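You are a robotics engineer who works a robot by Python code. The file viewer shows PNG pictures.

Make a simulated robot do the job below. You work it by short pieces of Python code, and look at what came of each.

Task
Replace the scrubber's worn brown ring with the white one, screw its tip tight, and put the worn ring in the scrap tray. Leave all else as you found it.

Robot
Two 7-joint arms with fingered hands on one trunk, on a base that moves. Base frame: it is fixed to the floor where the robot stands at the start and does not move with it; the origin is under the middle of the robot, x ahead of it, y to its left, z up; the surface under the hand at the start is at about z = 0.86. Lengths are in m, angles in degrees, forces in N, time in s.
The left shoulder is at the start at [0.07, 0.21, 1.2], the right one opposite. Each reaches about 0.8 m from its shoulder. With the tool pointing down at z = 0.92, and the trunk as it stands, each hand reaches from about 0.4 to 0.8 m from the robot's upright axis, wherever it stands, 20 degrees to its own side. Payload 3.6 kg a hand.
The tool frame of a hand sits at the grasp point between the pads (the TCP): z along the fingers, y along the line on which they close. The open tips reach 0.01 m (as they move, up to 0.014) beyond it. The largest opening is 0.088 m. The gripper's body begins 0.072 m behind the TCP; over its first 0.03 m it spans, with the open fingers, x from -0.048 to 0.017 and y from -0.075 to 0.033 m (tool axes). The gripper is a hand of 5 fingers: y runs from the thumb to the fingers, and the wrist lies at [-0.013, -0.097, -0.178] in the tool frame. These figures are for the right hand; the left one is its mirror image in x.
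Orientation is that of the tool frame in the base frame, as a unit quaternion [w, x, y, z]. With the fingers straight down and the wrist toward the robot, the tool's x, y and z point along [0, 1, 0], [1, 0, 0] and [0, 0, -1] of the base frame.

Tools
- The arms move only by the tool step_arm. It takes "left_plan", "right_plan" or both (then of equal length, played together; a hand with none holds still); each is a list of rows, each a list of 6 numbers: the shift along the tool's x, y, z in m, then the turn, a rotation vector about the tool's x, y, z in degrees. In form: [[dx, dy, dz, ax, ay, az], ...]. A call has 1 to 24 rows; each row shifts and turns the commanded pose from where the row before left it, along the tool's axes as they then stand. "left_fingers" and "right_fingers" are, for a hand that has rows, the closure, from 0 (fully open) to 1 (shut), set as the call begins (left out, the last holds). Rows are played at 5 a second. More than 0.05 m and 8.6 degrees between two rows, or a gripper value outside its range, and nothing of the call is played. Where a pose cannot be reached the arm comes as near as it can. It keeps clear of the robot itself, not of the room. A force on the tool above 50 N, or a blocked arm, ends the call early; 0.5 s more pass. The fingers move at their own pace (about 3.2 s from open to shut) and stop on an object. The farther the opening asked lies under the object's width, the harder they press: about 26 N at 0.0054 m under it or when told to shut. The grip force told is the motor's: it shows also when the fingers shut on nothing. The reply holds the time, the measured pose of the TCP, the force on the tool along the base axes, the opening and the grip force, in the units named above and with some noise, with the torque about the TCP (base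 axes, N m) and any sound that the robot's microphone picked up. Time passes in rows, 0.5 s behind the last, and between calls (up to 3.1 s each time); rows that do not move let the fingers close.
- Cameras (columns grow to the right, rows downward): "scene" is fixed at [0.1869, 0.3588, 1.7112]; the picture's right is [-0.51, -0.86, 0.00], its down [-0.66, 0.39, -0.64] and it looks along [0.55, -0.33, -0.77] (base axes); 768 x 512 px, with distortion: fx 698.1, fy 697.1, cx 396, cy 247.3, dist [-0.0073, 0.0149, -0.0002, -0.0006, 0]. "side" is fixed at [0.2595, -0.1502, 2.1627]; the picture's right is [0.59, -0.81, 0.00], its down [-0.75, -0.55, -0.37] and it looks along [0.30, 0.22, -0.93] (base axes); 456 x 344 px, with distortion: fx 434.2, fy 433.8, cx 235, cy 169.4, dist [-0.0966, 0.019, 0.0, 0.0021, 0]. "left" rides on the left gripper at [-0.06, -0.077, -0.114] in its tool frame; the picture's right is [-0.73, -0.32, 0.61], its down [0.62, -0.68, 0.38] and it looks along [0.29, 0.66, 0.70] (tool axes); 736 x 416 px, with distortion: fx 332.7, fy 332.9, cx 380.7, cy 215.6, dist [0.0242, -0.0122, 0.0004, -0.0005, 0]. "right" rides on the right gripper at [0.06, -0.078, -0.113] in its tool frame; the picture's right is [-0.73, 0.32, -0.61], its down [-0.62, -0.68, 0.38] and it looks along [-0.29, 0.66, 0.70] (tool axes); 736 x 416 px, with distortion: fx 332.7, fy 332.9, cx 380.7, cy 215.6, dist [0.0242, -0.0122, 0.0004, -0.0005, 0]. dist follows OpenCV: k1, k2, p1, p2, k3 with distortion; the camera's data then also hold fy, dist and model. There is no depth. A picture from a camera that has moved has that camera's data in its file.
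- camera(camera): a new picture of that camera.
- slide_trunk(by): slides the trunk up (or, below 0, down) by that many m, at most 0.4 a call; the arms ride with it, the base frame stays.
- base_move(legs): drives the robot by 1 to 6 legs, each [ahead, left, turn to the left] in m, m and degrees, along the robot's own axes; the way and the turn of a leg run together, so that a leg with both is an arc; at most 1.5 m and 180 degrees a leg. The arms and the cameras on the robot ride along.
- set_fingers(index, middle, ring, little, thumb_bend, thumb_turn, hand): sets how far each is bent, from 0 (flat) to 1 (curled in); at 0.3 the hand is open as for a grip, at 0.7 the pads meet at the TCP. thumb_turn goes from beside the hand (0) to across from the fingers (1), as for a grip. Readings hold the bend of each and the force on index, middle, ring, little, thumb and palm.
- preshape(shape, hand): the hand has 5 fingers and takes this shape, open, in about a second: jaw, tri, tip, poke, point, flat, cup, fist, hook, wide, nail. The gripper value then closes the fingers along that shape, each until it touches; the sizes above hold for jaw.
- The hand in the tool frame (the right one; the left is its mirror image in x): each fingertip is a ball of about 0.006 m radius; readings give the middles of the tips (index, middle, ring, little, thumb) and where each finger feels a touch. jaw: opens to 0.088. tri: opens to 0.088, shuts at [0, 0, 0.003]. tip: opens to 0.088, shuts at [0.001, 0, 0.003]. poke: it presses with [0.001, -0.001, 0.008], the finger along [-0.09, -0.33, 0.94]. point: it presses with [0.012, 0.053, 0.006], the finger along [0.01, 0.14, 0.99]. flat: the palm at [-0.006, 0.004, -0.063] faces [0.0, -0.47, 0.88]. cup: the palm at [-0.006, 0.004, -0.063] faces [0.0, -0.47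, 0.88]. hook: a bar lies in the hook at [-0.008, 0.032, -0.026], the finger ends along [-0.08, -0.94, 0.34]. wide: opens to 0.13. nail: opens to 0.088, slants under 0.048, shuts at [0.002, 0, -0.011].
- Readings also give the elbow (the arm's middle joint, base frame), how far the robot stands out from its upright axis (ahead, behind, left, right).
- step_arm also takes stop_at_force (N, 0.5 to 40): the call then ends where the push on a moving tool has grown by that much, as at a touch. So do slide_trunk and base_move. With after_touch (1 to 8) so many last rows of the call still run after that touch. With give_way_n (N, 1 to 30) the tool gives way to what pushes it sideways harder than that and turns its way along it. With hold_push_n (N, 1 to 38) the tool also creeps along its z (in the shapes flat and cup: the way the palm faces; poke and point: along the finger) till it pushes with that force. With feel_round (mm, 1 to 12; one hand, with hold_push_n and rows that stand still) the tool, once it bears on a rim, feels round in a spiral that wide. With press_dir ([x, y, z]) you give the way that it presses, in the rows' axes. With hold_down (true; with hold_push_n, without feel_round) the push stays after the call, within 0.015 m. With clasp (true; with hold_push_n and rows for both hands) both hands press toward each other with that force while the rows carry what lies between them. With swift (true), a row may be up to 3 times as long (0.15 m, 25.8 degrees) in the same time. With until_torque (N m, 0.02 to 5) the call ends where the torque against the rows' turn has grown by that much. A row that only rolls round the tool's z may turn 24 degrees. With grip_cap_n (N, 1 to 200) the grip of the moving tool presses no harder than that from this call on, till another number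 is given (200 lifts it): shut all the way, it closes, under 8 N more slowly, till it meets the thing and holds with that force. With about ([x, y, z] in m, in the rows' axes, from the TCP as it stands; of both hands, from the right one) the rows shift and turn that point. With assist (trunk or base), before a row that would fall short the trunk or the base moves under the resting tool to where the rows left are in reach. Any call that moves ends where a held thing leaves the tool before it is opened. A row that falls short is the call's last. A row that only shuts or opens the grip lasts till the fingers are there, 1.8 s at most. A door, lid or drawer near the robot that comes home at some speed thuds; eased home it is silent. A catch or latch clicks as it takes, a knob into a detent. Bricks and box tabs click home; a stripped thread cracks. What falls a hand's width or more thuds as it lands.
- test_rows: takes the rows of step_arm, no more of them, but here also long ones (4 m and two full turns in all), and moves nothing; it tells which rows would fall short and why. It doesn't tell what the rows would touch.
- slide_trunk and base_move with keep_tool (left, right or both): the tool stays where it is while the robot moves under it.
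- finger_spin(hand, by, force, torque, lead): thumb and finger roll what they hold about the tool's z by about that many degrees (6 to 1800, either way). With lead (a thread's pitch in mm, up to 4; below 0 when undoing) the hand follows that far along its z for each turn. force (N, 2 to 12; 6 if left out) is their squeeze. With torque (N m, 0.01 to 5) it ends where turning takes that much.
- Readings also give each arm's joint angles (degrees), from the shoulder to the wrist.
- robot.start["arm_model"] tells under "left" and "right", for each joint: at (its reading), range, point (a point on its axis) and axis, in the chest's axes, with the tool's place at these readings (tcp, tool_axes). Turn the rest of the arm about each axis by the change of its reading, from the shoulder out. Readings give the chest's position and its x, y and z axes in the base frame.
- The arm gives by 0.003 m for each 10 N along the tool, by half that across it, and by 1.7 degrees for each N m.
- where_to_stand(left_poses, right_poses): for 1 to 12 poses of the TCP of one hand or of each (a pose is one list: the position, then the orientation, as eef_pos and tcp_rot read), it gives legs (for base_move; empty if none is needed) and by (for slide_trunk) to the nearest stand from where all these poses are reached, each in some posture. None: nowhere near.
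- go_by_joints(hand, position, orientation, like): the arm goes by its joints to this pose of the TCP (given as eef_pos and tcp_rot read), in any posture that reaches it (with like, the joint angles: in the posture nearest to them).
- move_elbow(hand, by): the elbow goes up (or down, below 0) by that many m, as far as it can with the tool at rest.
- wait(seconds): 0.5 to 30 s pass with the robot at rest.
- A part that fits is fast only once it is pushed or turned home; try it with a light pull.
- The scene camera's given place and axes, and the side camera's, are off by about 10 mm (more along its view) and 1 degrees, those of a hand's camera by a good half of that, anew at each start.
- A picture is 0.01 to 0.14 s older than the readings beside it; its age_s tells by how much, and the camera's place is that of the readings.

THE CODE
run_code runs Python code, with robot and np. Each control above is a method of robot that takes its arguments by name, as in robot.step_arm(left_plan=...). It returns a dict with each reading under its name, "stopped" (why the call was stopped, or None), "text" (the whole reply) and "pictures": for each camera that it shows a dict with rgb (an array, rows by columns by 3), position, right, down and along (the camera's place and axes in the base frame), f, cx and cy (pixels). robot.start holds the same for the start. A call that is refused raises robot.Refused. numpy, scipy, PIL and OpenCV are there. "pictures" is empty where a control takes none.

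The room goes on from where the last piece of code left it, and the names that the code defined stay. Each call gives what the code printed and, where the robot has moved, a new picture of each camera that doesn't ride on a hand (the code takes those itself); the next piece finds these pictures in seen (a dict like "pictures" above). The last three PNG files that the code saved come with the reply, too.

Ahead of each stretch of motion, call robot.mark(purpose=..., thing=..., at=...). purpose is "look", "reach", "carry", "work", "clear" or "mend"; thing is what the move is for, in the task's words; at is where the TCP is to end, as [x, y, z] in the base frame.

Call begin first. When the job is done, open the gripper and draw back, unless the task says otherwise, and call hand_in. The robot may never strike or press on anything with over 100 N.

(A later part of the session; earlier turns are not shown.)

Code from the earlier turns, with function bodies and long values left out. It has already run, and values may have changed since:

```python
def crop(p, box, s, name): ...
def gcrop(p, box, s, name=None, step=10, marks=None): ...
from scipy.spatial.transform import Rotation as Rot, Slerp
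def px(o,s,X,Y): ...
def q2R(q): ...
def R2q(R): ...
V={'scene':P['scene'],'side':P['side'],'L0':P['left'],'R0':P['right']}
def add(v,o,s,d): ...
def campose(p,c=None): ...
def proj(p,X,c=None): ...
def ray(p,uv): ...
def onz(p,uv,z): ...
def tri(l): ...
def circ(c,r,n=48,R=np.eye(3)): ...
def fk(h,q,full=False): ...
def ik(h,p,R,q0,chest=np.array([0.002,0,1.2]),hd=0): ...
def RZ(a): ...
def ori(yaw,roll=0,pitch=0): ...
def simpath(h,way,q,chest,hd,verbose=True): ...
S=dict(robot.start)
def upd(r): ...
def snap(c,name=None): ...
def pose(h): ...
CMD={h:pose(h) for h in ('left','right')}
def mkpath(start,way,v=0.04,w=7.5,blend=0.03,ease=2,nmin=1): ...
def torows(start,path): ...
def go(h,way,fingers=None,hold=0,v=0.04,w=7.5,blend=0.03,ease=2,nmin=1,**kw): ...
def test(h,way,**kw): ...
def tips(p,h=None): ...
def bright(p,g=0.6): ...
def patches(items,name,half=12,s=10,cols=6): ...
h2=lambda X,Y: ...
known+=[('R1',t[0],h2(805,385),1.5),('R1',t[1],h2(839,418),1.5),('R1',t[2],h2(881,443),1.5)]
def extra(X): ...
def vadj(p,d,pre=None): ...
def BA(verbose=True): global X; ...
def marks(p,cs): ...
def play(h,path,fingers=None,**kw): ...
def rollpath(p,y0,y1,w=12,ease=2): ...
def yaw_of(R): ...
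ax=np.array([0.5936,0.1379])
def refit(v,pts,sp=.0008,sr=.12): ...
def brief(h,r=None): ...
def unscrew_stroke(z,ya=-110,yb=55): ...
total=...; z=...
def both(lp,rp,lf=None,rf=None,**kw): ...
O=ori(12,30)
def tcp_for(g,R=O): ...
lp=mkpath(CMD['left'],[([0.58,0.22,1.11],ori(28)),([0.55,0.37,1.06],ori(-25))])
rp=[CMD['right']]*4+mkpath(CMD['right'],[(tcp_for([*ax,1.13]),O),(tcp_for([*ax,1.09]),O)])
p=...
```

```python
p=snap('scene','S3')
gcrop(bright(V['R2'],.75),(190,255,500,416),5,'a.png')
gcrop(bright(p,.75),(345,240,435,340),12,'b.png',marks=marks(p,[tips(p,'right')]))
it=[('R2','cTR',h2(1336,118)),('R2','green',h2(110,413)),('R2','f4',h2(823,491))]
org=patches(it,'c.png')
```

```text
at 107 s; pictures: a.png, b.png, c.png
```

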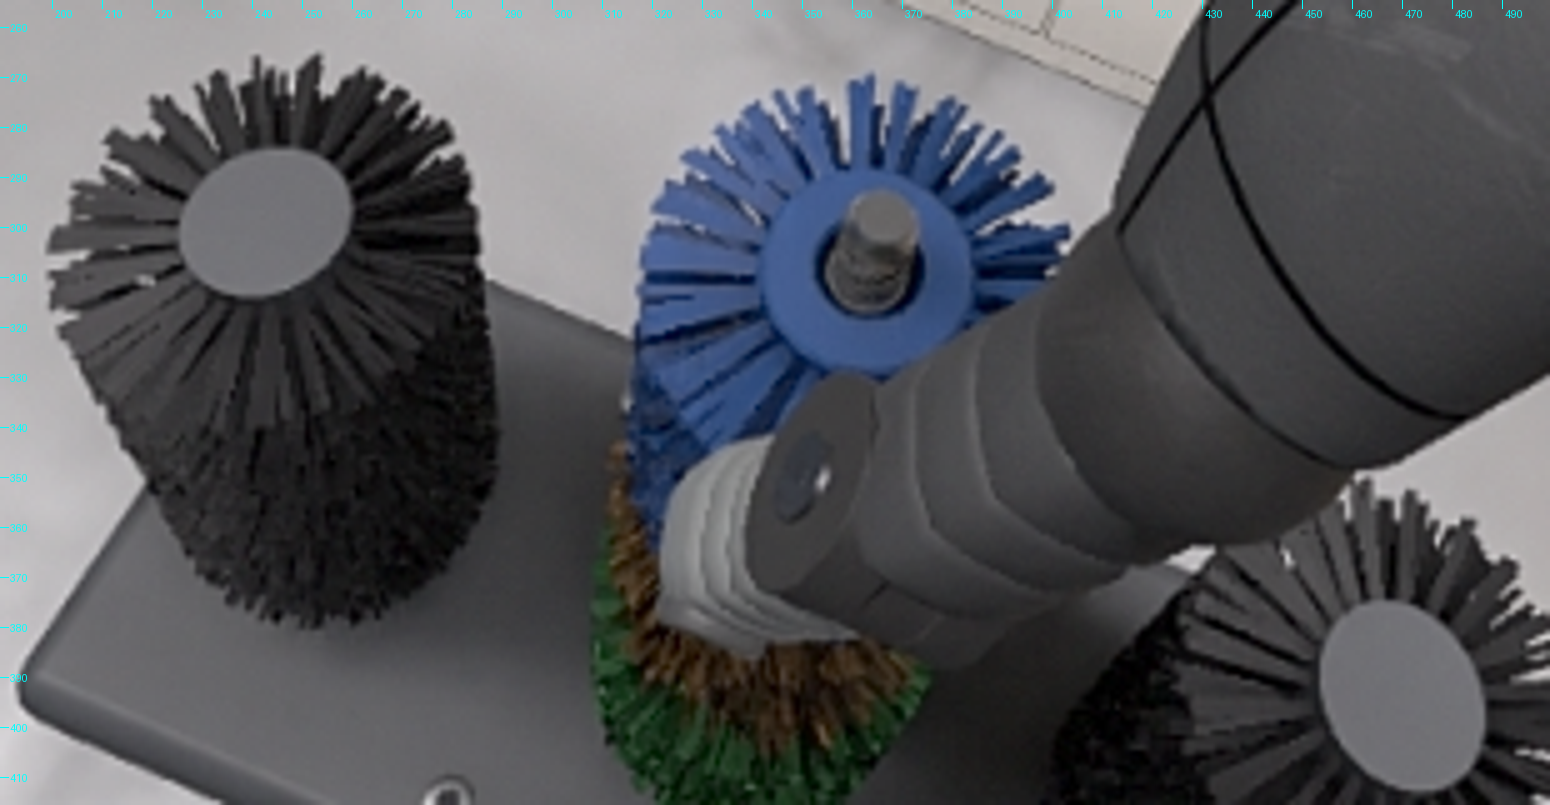

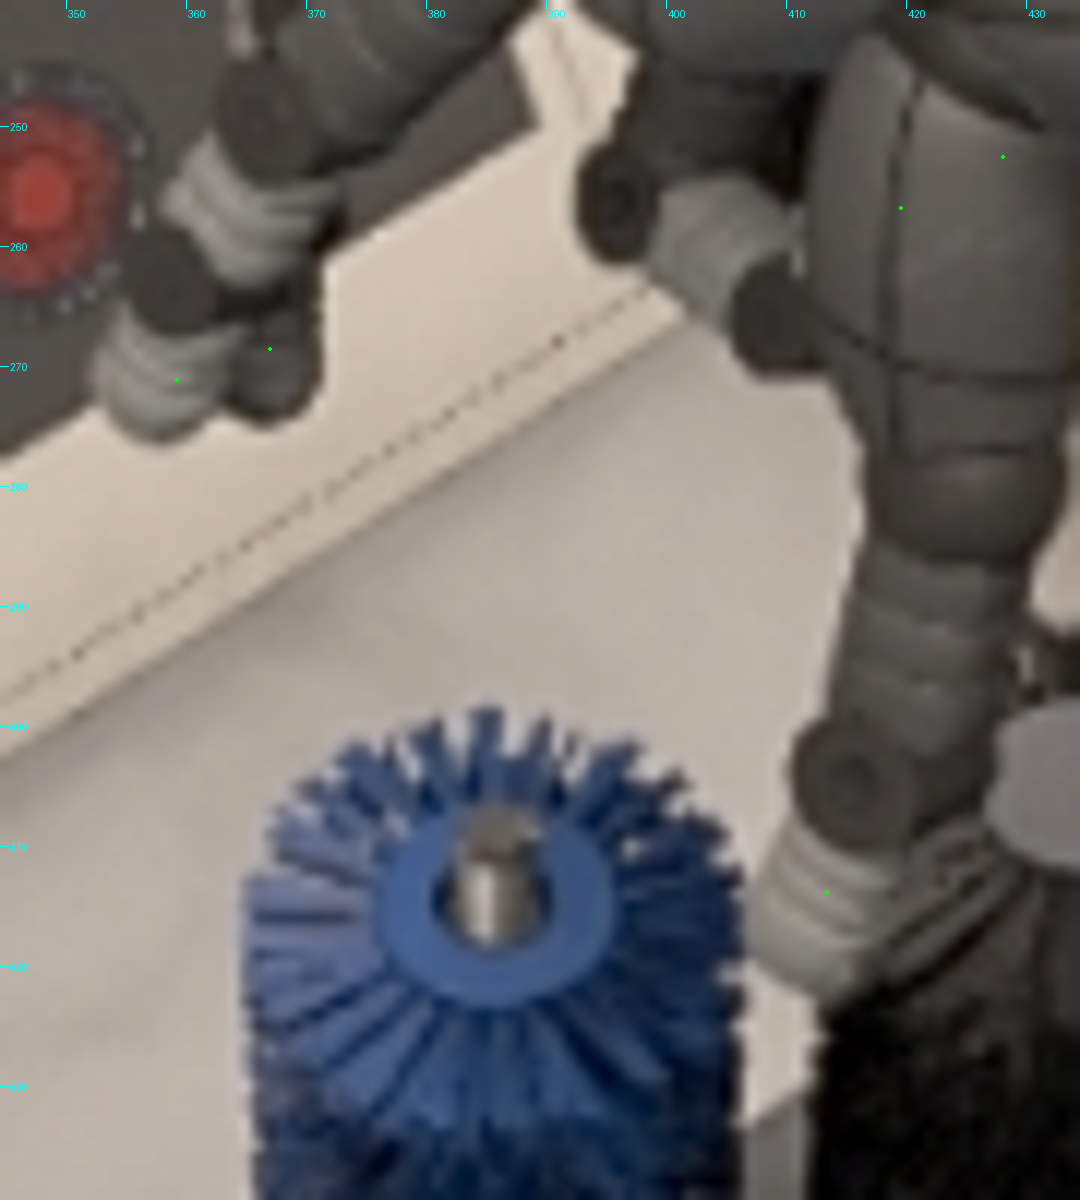

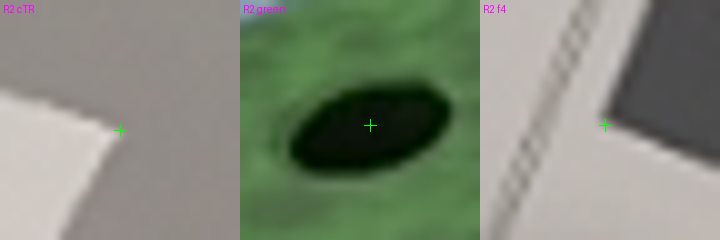

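```python
add('R2',(190,255),5,dict(bL=(266,222),bR=(1403,695),rod=(882,220),blueT=(867,270)))
add('R2',(0,0),2,dict(cTR=(1336,118),green=(110,413.5),f4=(822.5,490)))
add('scene',(345,240),12,dict(rod=(497,833),blueT=(494,903)))
t=tips(V['S3'],'right')
known+=[('scene',t[0],px((345,240),12,160,380),1.2),('scene',t[1],px((345,240),12,266,365),1.2)]
BA(False)
pr,Rr=pose('right')
for uv in [(396,256),(409,266)]:
    t,d=ray(V['S3'],uv); t=Rr.T@(t-pr); d=Rr.T@d
    q=t+d*(-0.02-t[0])/d[0]; w=O@(q-[0.002,0,.003]); print(q,'radial',np.hypot(*w[:2]),'height',w[2])
```

```text
cost 39.10425814570797 pre [ 0.0001 -0.0004 -0.0032]
scene [-0.7349  1.3496 -8.904 ] [ 0.7974 -0.4793 -1.2981]
side [-2.5154  4.4794  7.5531] [-0.0058 -0.1124 -0.2346]
left [0.7125 0.713  2.1629] [-0.1894 -0.0406  0.178 ]
right [-0.6302  5.3393 -1.093 ] [-0.275   0.0503 -0.184 ]
L0 [-0.1 -0.1  0.3] [ 0.05 -0.06 -0.08]
L1 [ 0.1 -0.6  0.1] [-0.1  -0.04 -0.06]
L2 [-0.   0.2 -0.3] [ 0.09 -0.07  0.03]
L3 [-0.5 -0.4  0.1] [-0.09  0.12 -0.02]
L4 [-0.1 -0.   0.1] [-0.02  0.02 -0.02]
L5 [ 1.2  0.  -0.4] [-0.07  0.01 -0.06]
R0 [ 0.1  0.1 -0. ] [0.01 0.01 0.04]
R1 [ 0.1 -0.3  0.4] [-0.02 -0.02 -0.04]
R2 [0.1 1.2 0.2] [ 0.04 -0.06  0.06]
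[('L2', [-1.5, 2.9]), ('L2', [-1.0, 2.4]), ('L2', [-3.3, 0.3]), ('scene', [-1.1, -1.1]), ('scene', [-0.6, -1.0]), ('R1', [1.9, 0.9]), ('R1', [-0.9, 0.4]), ('R1', [-0.0, 1.6]), ('scene', [1.1, -0.0]), ('scene', [-0.0, -1.4])]
bL [0.5757 0.2178 0.9936] [0.5 0.4 1. ] 
bR [0.6097 0.0568 0.9937] [0.6 0.5 1. ] 
blueT [0.5931 0.1372 1.0483] [0.8 0.4 1.4] 
cTL [0.8513 0.4443 1.1244] [1.5 1.  1.1] 
cTR [0.9264 0.0289 1.1243] [1.4 0.8 1.1] 
f1 [0.7956 0.1615 0.9446] [0.9 0.6 1.3] 
f2 [0.82   0.0262 0.9447] [1.1 0.7 1.4] 
f3 [0.792  0.0211 0.895 ] [1.  0.8 1.5] 
f4 [0.7673 0.1564 0.8954] [0.9 0.6 1.4] 
fc [0.7936 0.0912 0.9201] [1.  0.7 1.4] 
green [0.5677 0.4957 0.8973] [0.9 1.2 2. ] 
red [0.5929 0.1373 1.0915] [0.5 0.5 0.9] 
rod [0.5931 0.1371 1.0604] [0.8 0.4 1.4] 
sBR [0.6386 0.1077 0.871 ] [0.7 0.9 4.1] 
sL [0.547  0.169  0.8767] [0.5 0.4 1.3] 
sR [0.5637 0.0904 0.8767] [0.5 0.5 1.3] 
tc [ 1.0856 -0.2211  0.8604] [2.5 1.8 2.2] 
tf [ 0.5008 -0.3456  0.8605] [1.4 2.2 2.1] 
white [ 0.8762 -0.0775  0.9147] [1.4 1.1 1.7] 
[-0.02    0.0217 -0.0275] radial 0.040554044031111666 height 0.015379812201836323
[-0.02    0.0004 -0.0289] radial 0.03501316232133789 height 0.01664085816909779
at 107 s; pictures: none, as the robot has not moved
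```

```python
AX=np.array([0.5931,0.1372])
def tcp_for(g,R=O): return np.array(g,float)-R@[0.0005,-0.0008,0.003]
r=go('right',[(tcp_for([*AX,1.030]),O)],v=0.02)
p=snap('right','R3'); gcrop(bright(p,.75),(150,150,550,416),3.5,'a.png',step=20,marks=marks(p,[tips(p),np.array(list(X.values()))]))
```

```text
right t 108.3 pos [0.5954 0.136  1.0328] err [1.1 0.5 0.5] [ 0.2  0.1 -0.4] F [-0.6, -1.5, 0.2] T [-0.02, -0.02, -0.03] w 0.0722 grip 0.1 [0.1, 0.0, 0.0, 0.1, 0.0, 0.0] stopped None
at 108 s; pictures: scene, side, a.png
```

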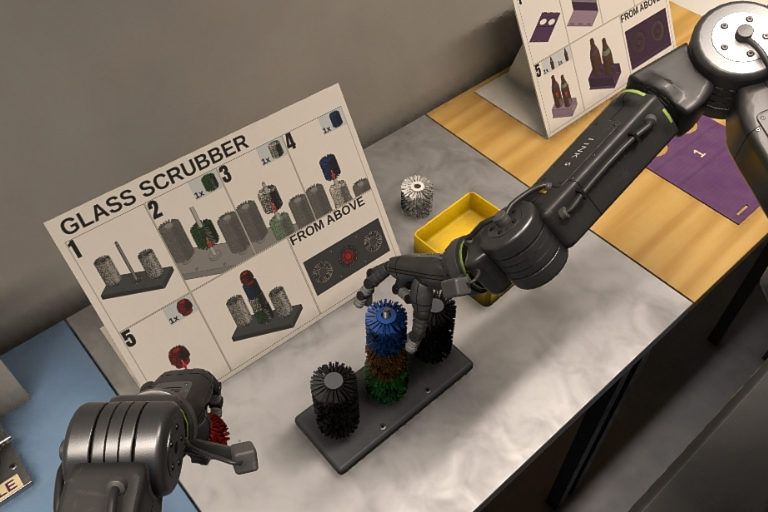

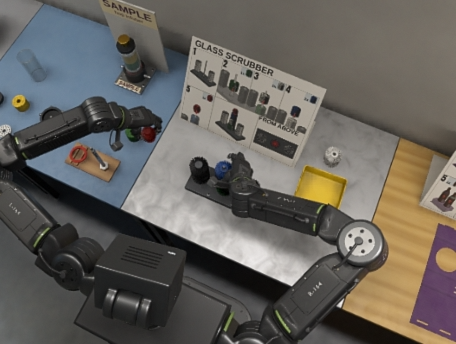

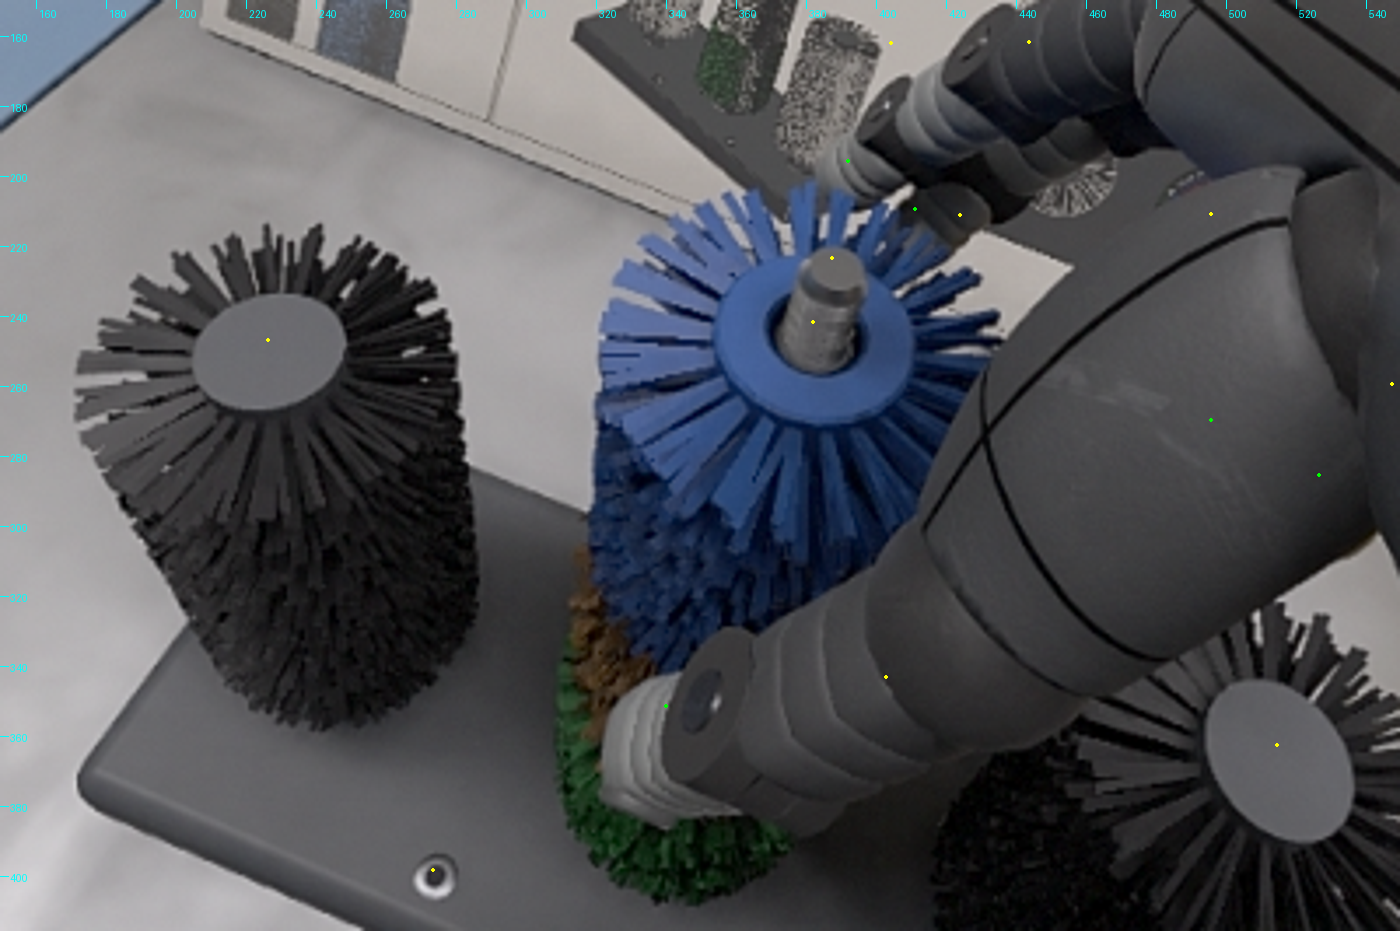

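```python
add('R3',(150,150),3.5,dict(bL=(269,352),bR=(1280,761),rod=(832,271),blueT=(814,339),sL=(435,876)))
r=go('right',[],fingers=1.0,hold=3,grip_cap_n=14)
print(S['right_fingertips'])
BLUE0=(pose('right'),CMD['right'])
BA(False)
p=snap('right','R4'); gcrop(bright(p,.75),(150,150,550,416),3.5,'a.png',step=20,marks=marks(p,[tips(p),np.array(list(X.values()))]))
snap('scene','S4');
```

```text
right t 110.9 pos [0.5954 0.1362 1.0329] err [1.1 0.7 0.6] [ 0.2 -0.1 -0.3] F [-0.7, 0.4, -0.1] T [0.03, 0.03, 0.02] w 0.0412 grip 14.6 [6.5, 6.3, 0.0, 0.1, 12.7, 0.1] stopped None
   > right_mean force: [-0.11, 0.02, -0.1]
   > right_touch: [[0.0076, 0.0234, 0.003], [-0.007, 0.023, 0.0033], -, -, [0.001, -0.0259, 0.0034]]
[[0.0065, 0.0253, 0.0034], [-0.008, 0.0252, 0.0031], [-0.0211, -0.006, -0.0515], [-0.0308, -0.0054, -0.0576], [-0.001, -0.0283, 0.0027]]
cost 44.44464975239447 pre [-0.0001 -0.0005 -0.0033]
scene [-1.169   1.3592 -9.0146] [ 0.7821 -0.4406 -1.2972]
side [-2.6694  4.3224  7.1409] [-0.0284 -0.0984 -0.2163]
left [0.8848 0.8827 2.4562] [-0.1712 -0.0328  0.1978]
right [-0.6125  4.7512 -0.8066] [-0.3728  0.0323 -0.2215]
L0 [-0.  -0.1  0.3] [ 0.04 -0.06 -0.07]
L1 [ 0.1 -0.6  0.1] [-0.11 -0.03 -0.05]
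L2 [-0.1  0.1 -0.4] [ 0.09 -0.07  0.02]
L3 [-0.6 -0.4  0.1] [-0.09  0.12 -0.02]
L4 [-0.1 -0.   0.1] [-0.02  0.02 -0.02]
L5 [ 1.2 -0.2 -0.6] [-0.09  0.02 -0.07]
R0 [0. 0. 0.] [ 0.01 -0.02  0.04]
R1 [ 0.1 -0.4  0.3] [-0.03 -0.03 -0.04]
R2 [-0.3  1.1  0. ] [ 0.02 -0.05 -0.  ]
R3 [0.8 0.5 0.5] [0.05 0.01 0.1 ]
[('L2', [-2.0, 2.7]), ('L2', [-1.4, 2.2]), ('L2', [-3.7, 0.5]), ('scene', [-1.2, -1.3]), ('scene', [-0.6, -1.2]), ('R1', [2.0, 1.4]), ('R1', [-0.7, 0.9]), ('R1', [0.1, 2.2]), ('scene', [1.0, -0.2]), ('scene', [-0.1, -1.6])]
bL [0.5756 0.2177 0.993 ] [0.5 0.4 0.9] 
bR [0.6096 0.0565 0.9931] [0.5 0.4 0.9] 
blueT [0.5933 0.1372 1.0474] [0.7 0.4 1.2] 
cTL [0.8516 0.4443 1.1238] [1.5 1.  1.1] 
cTR [0.9267 0.0287 1.1236] [1.3 0.8 1. ] 
f1 [0.7958 0.1612 0.9439] [0.9 0.6 1.2] 
f2 [0.8201 0.0259 0.944 ] [1.1 0.7 1.3] 
f3 [0.7921 0.0207 0.8942] [1.  0.7 1.4] 
f4 [0.7674 0.1562 0.8946] [0.8 0.6 1.3] 
fc [0.7938 0.0909 0.9194] [1.  0.6 1.4] 
green [0.5677 0.4958 0.8964] [0.9 1.1 1.9] 
red [0.5929 0.1372 1.091 ] [0.5 0.4 0.9] 
rod [0.5927 0.1371 1.0609] [0.7 0.4 1.1] 
sBR [0.6384 0.1072 0.8713] [0.7 0.9 4. ] 
sL [0.5471 0.1689 0.8761] [0.5 0.4 1.3] 
sR [0.5637 0.0902 0.876 ] [0.5 0.5 1.2] 
tc [ 1.0858 -0.2218  0.8596] [2.5 1.7 2.2] 
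tf [ 0.5005 -0.3463  0.8597] [1.3 2.1 2.1] 
white [ 0.8762 -0.078   0.914 ] [1.4 1.  1.6]
at 111 s; pictures: scene, side, a.png
```

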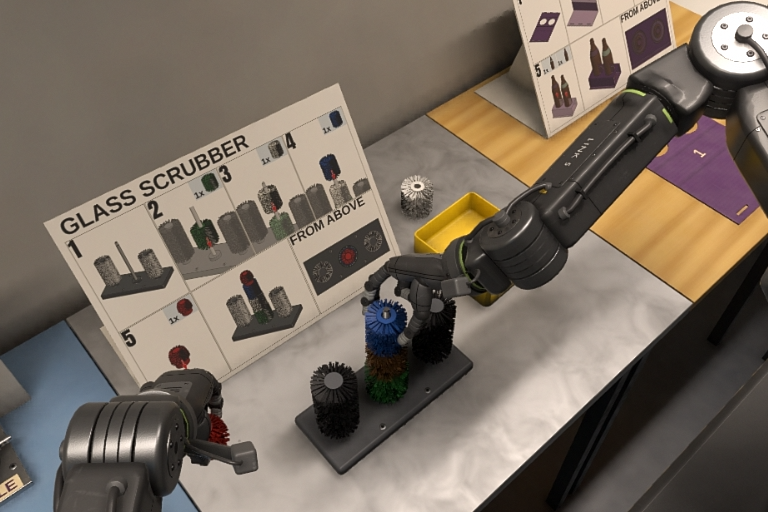

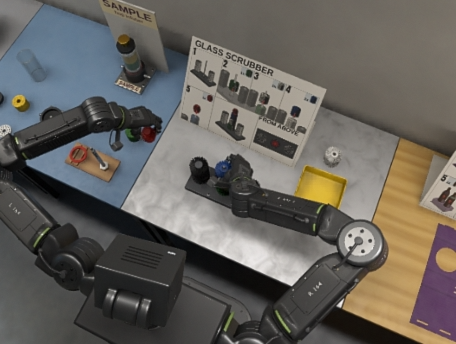

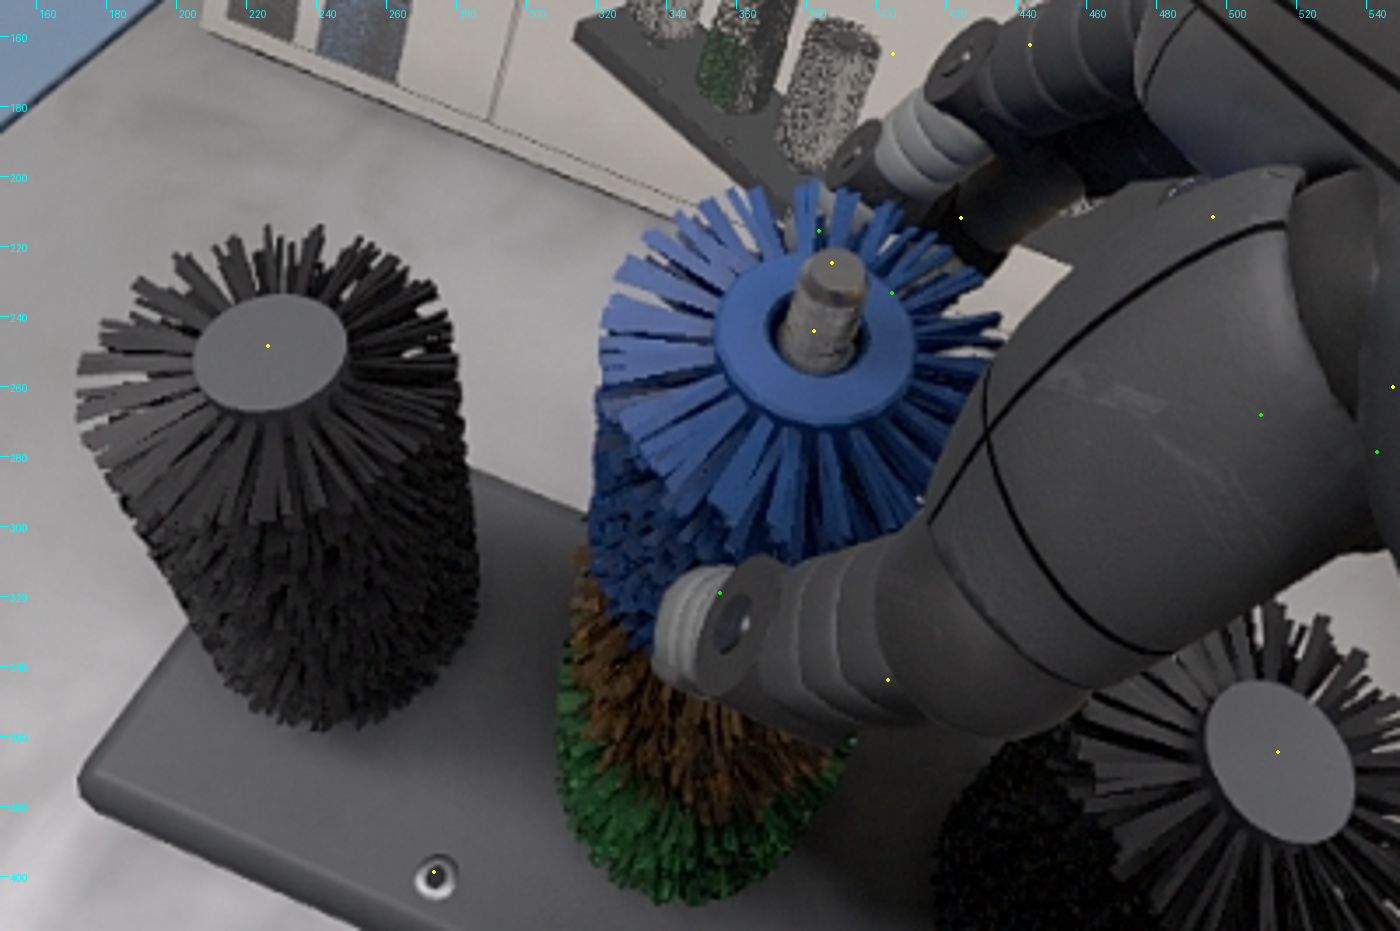

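```python
PARK=np.array([0.58,-0.062])
pk=tcp_for([*PARK,0.8967])
robot.mark(purpose="carry", thing="blue ring", at=[float(x) for x in pk])
p0=CMD['right'][0].copy()
r=go('right',[(p0+[0,0,.08],O)],v=0.005,ease=1,stop_at_force=8)
p=snap('right','R5'); snap('scene','S5')
gcrop(bright(p,.75),(150,150,550,416),3.5,'a.png',step=20)
if not r['stopped'] and S['right_gripper_width']>0.035:
    way=[([0.585,0.0,1.115],O),(pk+[0,0,.11],O),(pk+[0,0,.008],O)]
    path=mkpath(CMD['right'],way,blend=0.05)
    t=robot.test_rows(right_plan=torows(CMD['right'],path))['text']; print(t)
    if t.startswith('every row'):
        r=go('right',way,blend=0.05)
        r=go('right',[(pk+[0,0,-.005],O)],v=0.002,ease=0,stop_at_force=2.5)
p=snap('right','R6'); gcrop(bright(p,.75),(150,150,550,416),3.5,'b.png',step=20)
```

```text
right t 114.7 pos [0.5945 0.1362 1.1121] err [ 0.2  0.7 -0.2] [ 0.2 -0.1 -0.3] F [-0.1, -1.4, -0.1] T [0.05, 0.02, -0.01] w 0.0408 grip 14.0 [6.6, 6.7, 0.1, 0.0, 12.8, 0.1] stopped None
   > right_touch: [[0.0064, 0.0229, 0.0026], [-0.0072, 0.0219, 0.0041], -, -, [0.0014, -0.0259, 0.003]]
every row is in reach
right fingertips at the last pose, as now bent (base frame): [[0.605, -0.05, 0.908], [0.607, -0.062, 0.901], [0.587, -0.109, 0.943], [0.588, -0.119, 0.942], [0.552, -0.066, 0.904]]
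right t 117.7 pos [ 0.5803 -0.064   0.9084] err [-0.9 -0.3  1.4] [ 0.2  0.  -0.4] F [-0.1, -0.6, -0.5] T [0.0, 0.02, 0.01] w 0.0408 grip 14.4 [6.7, 6.6, 0.0, 0.1, 12.8, 0.0] stopped None
   > right_touch: [[0.0071, 0.0227, 0.0028], [-0.0069, 0.0219, 0.0044], -, -, [0.0011, -0.0258, 0.0035]]
right t 119.9 pos [ 0.5812 -0.063   0.897 ] err [0.  0.7 3. ] [ 0.2  0.1 -0.4] F [0.3, 0.7, 0.7] T [0.0, -0.01, 0.02] w 0.0408 grip 13.9 [6.8, 6.7, 0.1, 0.1, 13.0, 0.0] stopped stopped in row 7 (right hand): the force on the tool changed by as much as was asked; the commanded pose now lies on the row's line, as far along as the tool got
   > right_touch: [[0.0072, 0.0227, 0.0031], [-0.0057, 0.0216, 0.0041], -, -, [0.0018, -0.0259, 0.0035]]
   > stopped in row 7 (right hand): the force on the tool changed by as much as was asked; the commanded pose now lies on the row's line, as far along as the tool got
at 120 s; pictures: scene, side, a.png, b.png
```

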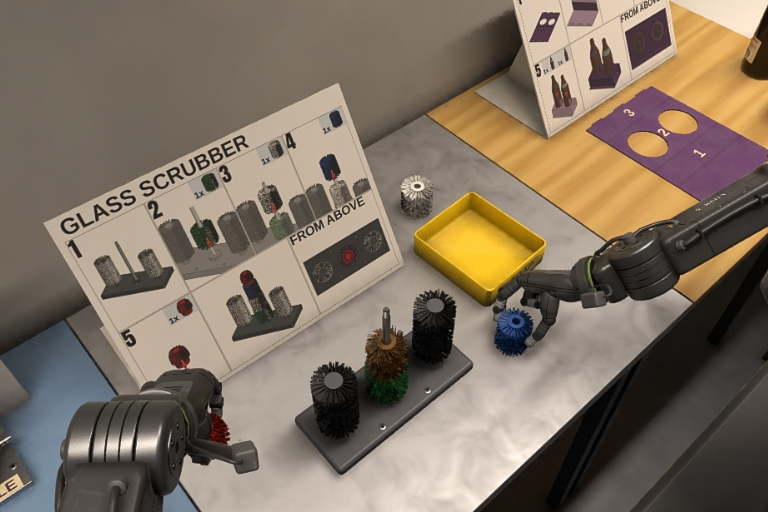

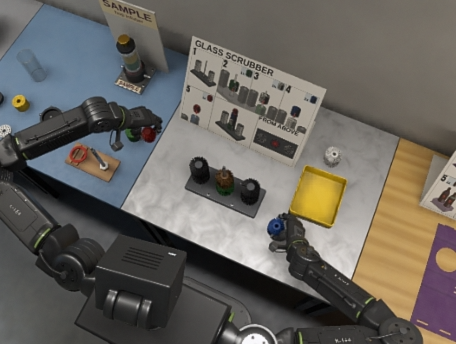

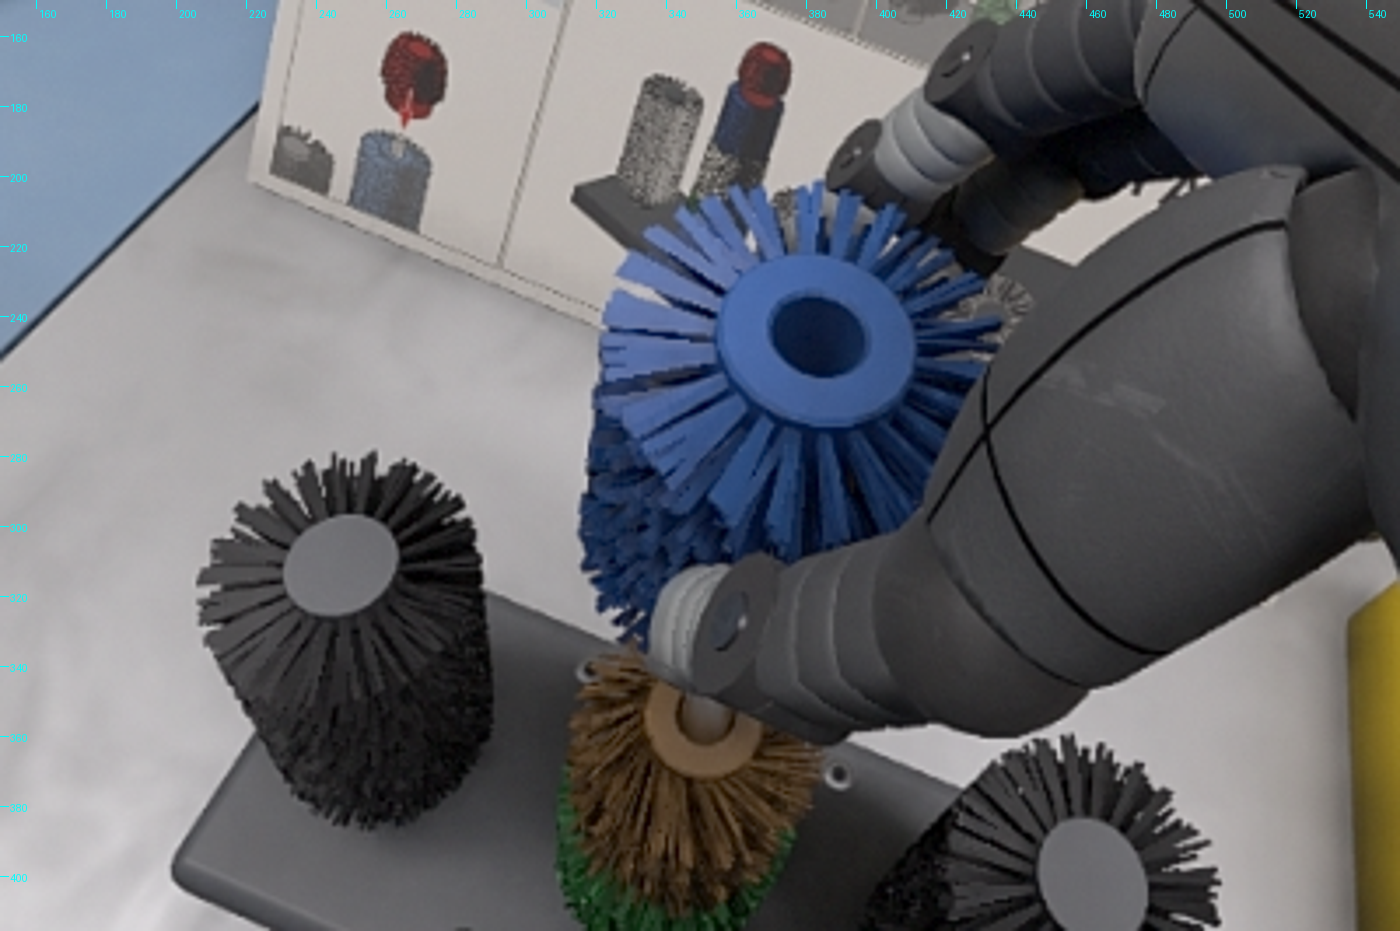

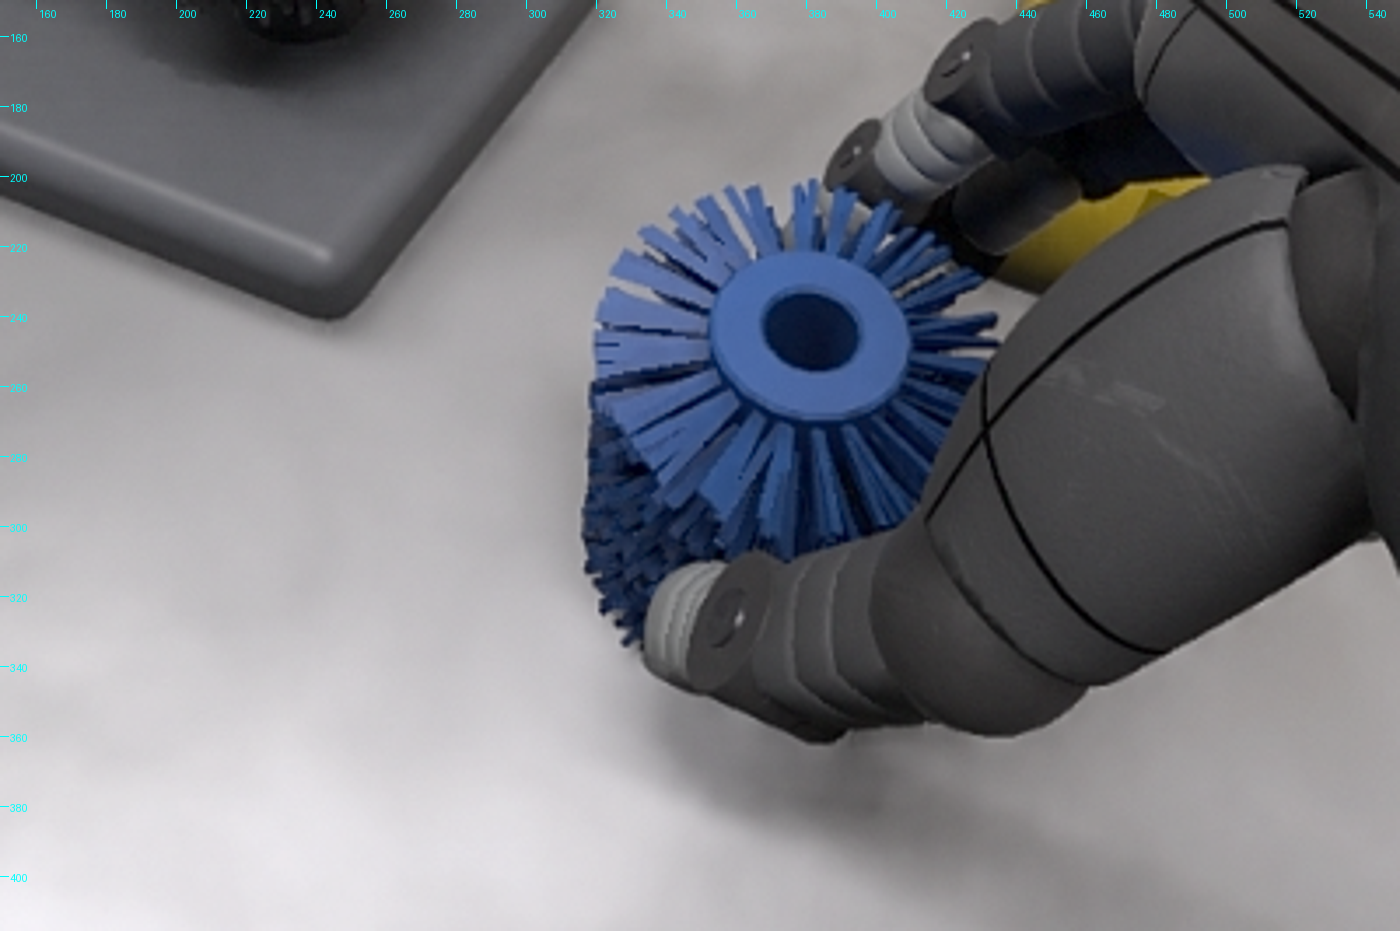

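```python
CMD['right']=(np.array([pk[0],pk[1],0.897]),O)
robot.mark(purpose="clear", thing="blue ring", at=[float(pk[0]),float(pk[1]),0.897])
r=go('right',[],fingers=0.17,hold=1)
g=tcp_for([*AX,0.979])
robot.mark(purpose="reach", thing="worn brown ring", at=[float(x) for x in g])
r=go('right',[([pk[0],pk[1],1.04],O),([g[0],g[1],1.04],O),([g[0],g[1],0.997],O)],blend=0.04,v=0.035)
snap('right','R7')
r=go('right',[(g,O)],v=0.005,ease=0,stop_at_force=4)
p=snap('right','R8'); gcrop(bright(p,.75),(150,50,650,416),2.8,'a.png',step=20,marks=marks(p,[tips(p),np.array(list(X.values()))]))
p=snap('scene','S6'); gcrop(bright(p,.6),(320,260,560,420),6,'b.png')
p=snap('left'); gcrop(bright(p,.6),(480,0,736,200),5,'c.png')
```

```text
right t 122.3 pos [ 0.5817 -0.0632  0.896 ] err [ 0.5  0.5 -1. ] [ 0.2 -0.1 -0.3] F [0.0, -0.3, 0.6] T [-0.02, -0.01, 0.03] w 0.0752 grip 0.1 [0.1, 0.1, 0.0, 0.0, 0.0, 0.0] stopped None
   > right_mean force: [0.02, 0.12, 0.08]
right t 126.0 pos [0.5924 0.137  0.9965] err [-1.9  1.5 -0.5] [ 0.2 -0.1 -0.3] F [0.8, 0.0, -0.5] T [0.01, -0.02, 0.01] w 0.0752 grip 0.1 [0.0, 0.0, 0.0, 0.1, 0.0, 0.0] stopped None
right t 127.5 pos [0.594  0.1367 0.9805] err [-0.3  1.2 -0.8] [-0.1 -0.1 -0.2] F [-0.4, 2.6, 2.7] T [-0.15, -0.1, 0.06] w 0.0752 grip 0.1 [0.0, 0.1, 0.0, 3.2, 0.0, 0.0] stopped None
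   > right_touch: [-, -, -, [-0.0428, 0.013, -0.0409], -]
at 127 s; pictures: scene, side, a.png, b.png, c.png
```

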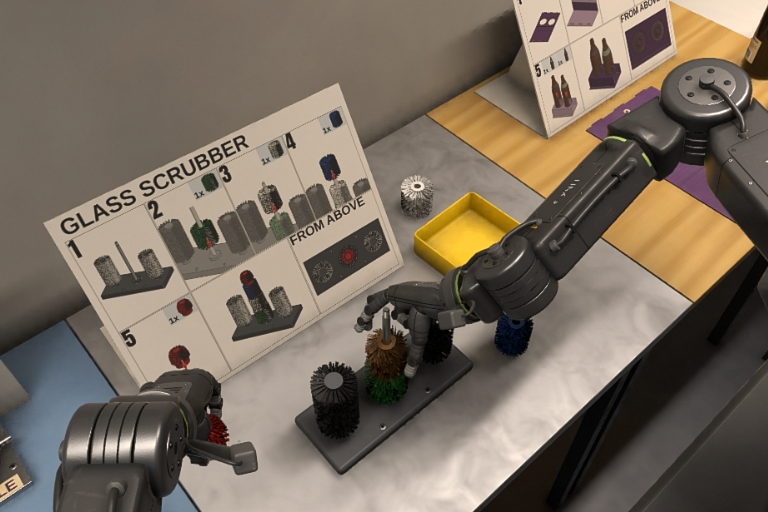

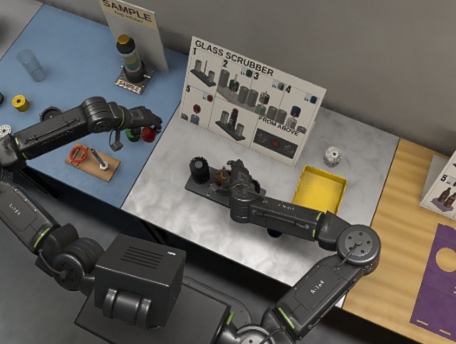

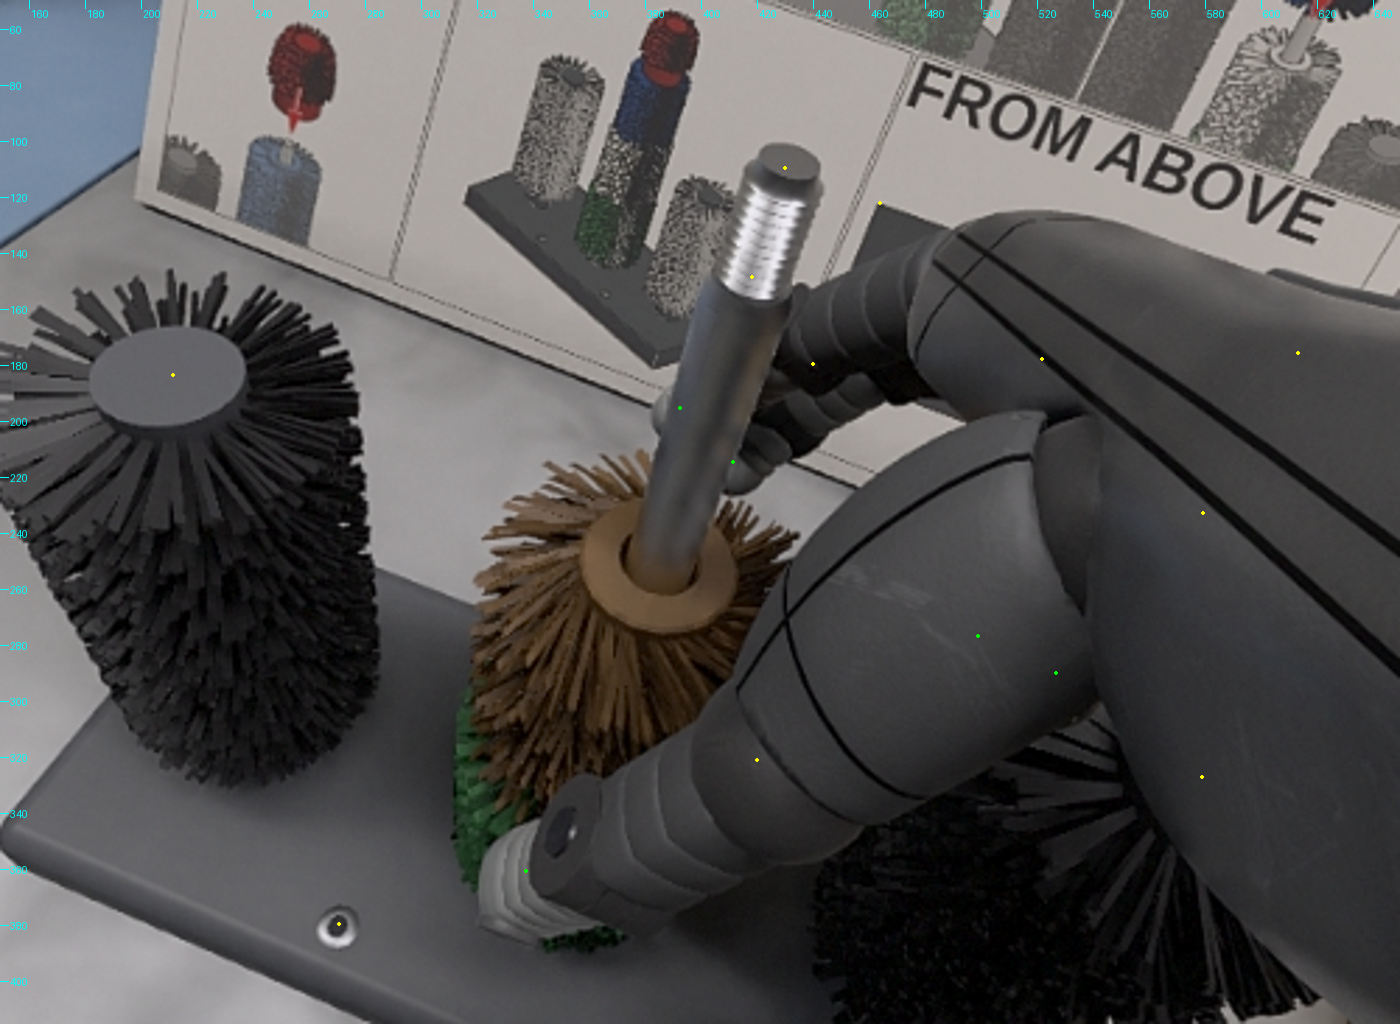

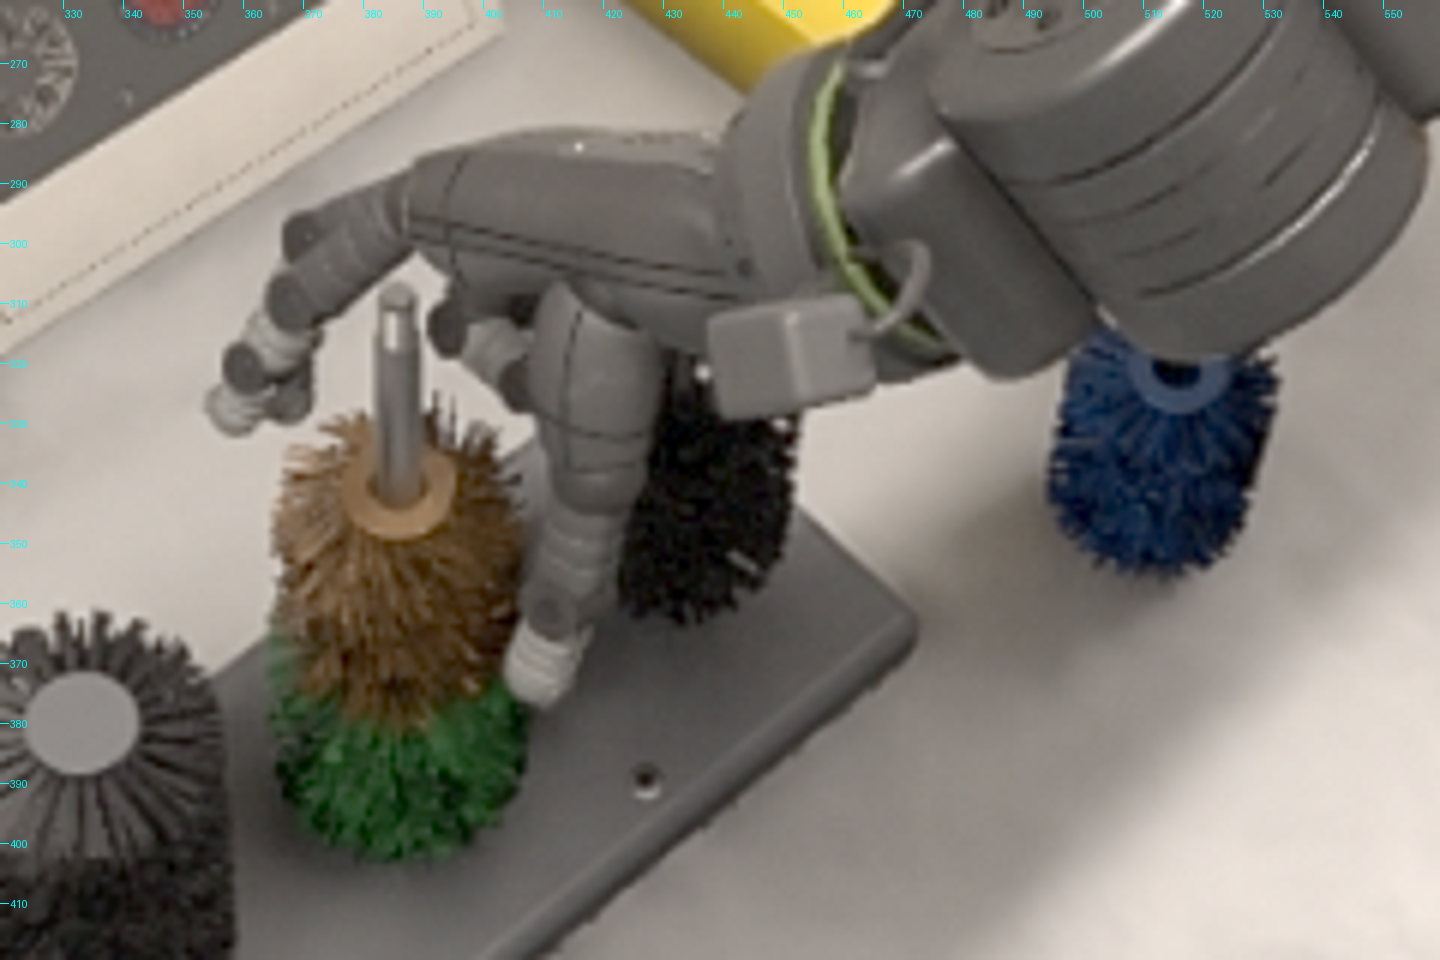

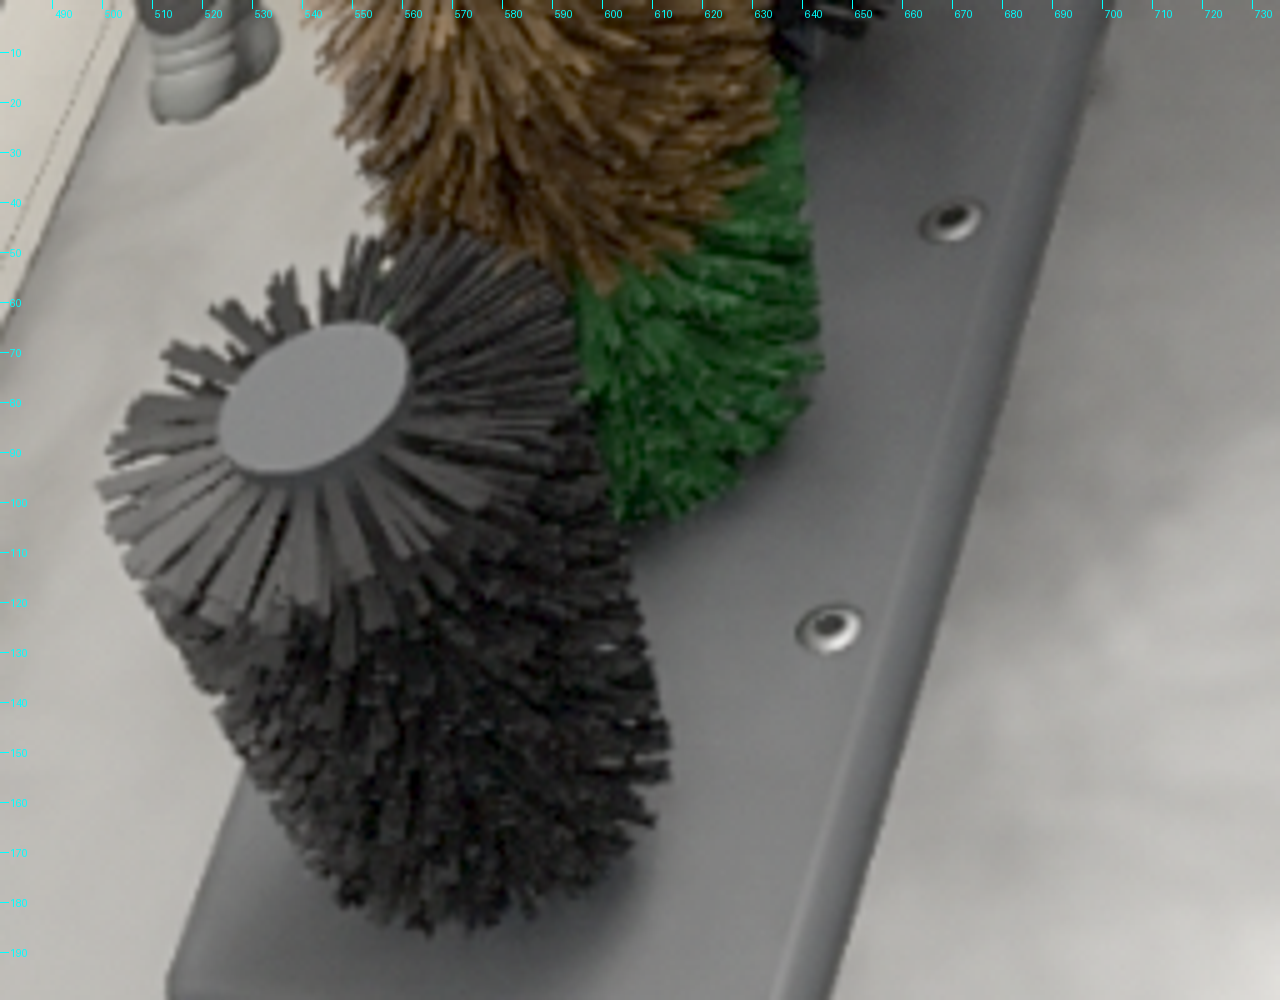

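```python
g=tcp_for([*AX,0.981])
r=go('right',[(g,O)],fingers=1.0,hold=7,ease=0,grip_cap_n=14)
BROWN0=(pose('right'),CMD['right'])
p=snap('right','R9'); gcrop(bright(p,.75),(150,50,650,416),2.8,'a.png',step=20)
if S['right_gripper_width']>0.03 and S['right_grasp_force']>8:
    robot.mark(purpose="carry", thing="worn brown ring", at=[0.743,-0.10,0.906])
    r=go('right',[(g+[0,0,.02],O)],v=0.005,ease=1,stop_at_force=8)
    if not r['stopped']:
        r=go('right',[(g+[0,0,.134],O)],v=0.015)
    p=snap('right','R10'); gcrop(bright(p,.75),(150,150,550,416),3.5,'b.png',step=20)
    p=snap('scene','S7'); gcrop(bright(p,.6),(320,220,460,400),6,'c.png')
```

```text
right t 129.6 pos [0.5937 0.1369 0.9822] err [-0.6  1.4 -1.1] [ 0.   0.  -0.2] F [0.5, 2.2, -0.4] T [-0.06, 0.0, 0.09] w 0.0467 grip 14.2 [6.4, 5.6, 0.0, 1.0, 11.4, 0.1] stopped None
   > right_mean force: [0.19, 1.48, 0.85]
   > right_touch: [[0.0069, 0.024, 0.0033], [-0.0076, 0.0244, 0.0037], -, [-0.0431, 0.011, -0.04], [0.0005, -0.0286, 0.0023]]
right t 131.0 pos [0.5944 0.1366 1.0015] err [ 0.1  1.1 -1.8] [-0.   0.1 -0.3] F [-0.3, 2.4, -1.6] T [-0.01, -0.01, -0.01] w 0.0458 grip 14.1 [7.4, 7.1, 0.0, 0.1, 13.1, 0.0] stopped None
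   > right_touch: [[0.0072, 0.0251, 0.003], [-0.0062, 0.0245, 0.005], -, -, [0.0005, -0.0276, 0.0022]]
right t 133.5 pos [0.5939 0.1338 1.1161] err [-0.4 -1.7 -1.2] [ 0.1 -0.  -0.3] F [0.0, -0.5, 0.0] T [-0.02, -0.01, 0.0] w 0.0456 grip 14.1 [7.0, 7.1, 0.1, 0.0, 13.0, 0.0] stopped None
   > right_touch: [[0.007, 0.0234, 0.0027], [-0.0065, 0.0235, 0.0043], -, -, [-0.0006, -0.0278, 0.002]]
at 133 s; pictures: scene, side, a.png, b.png, c.png
```

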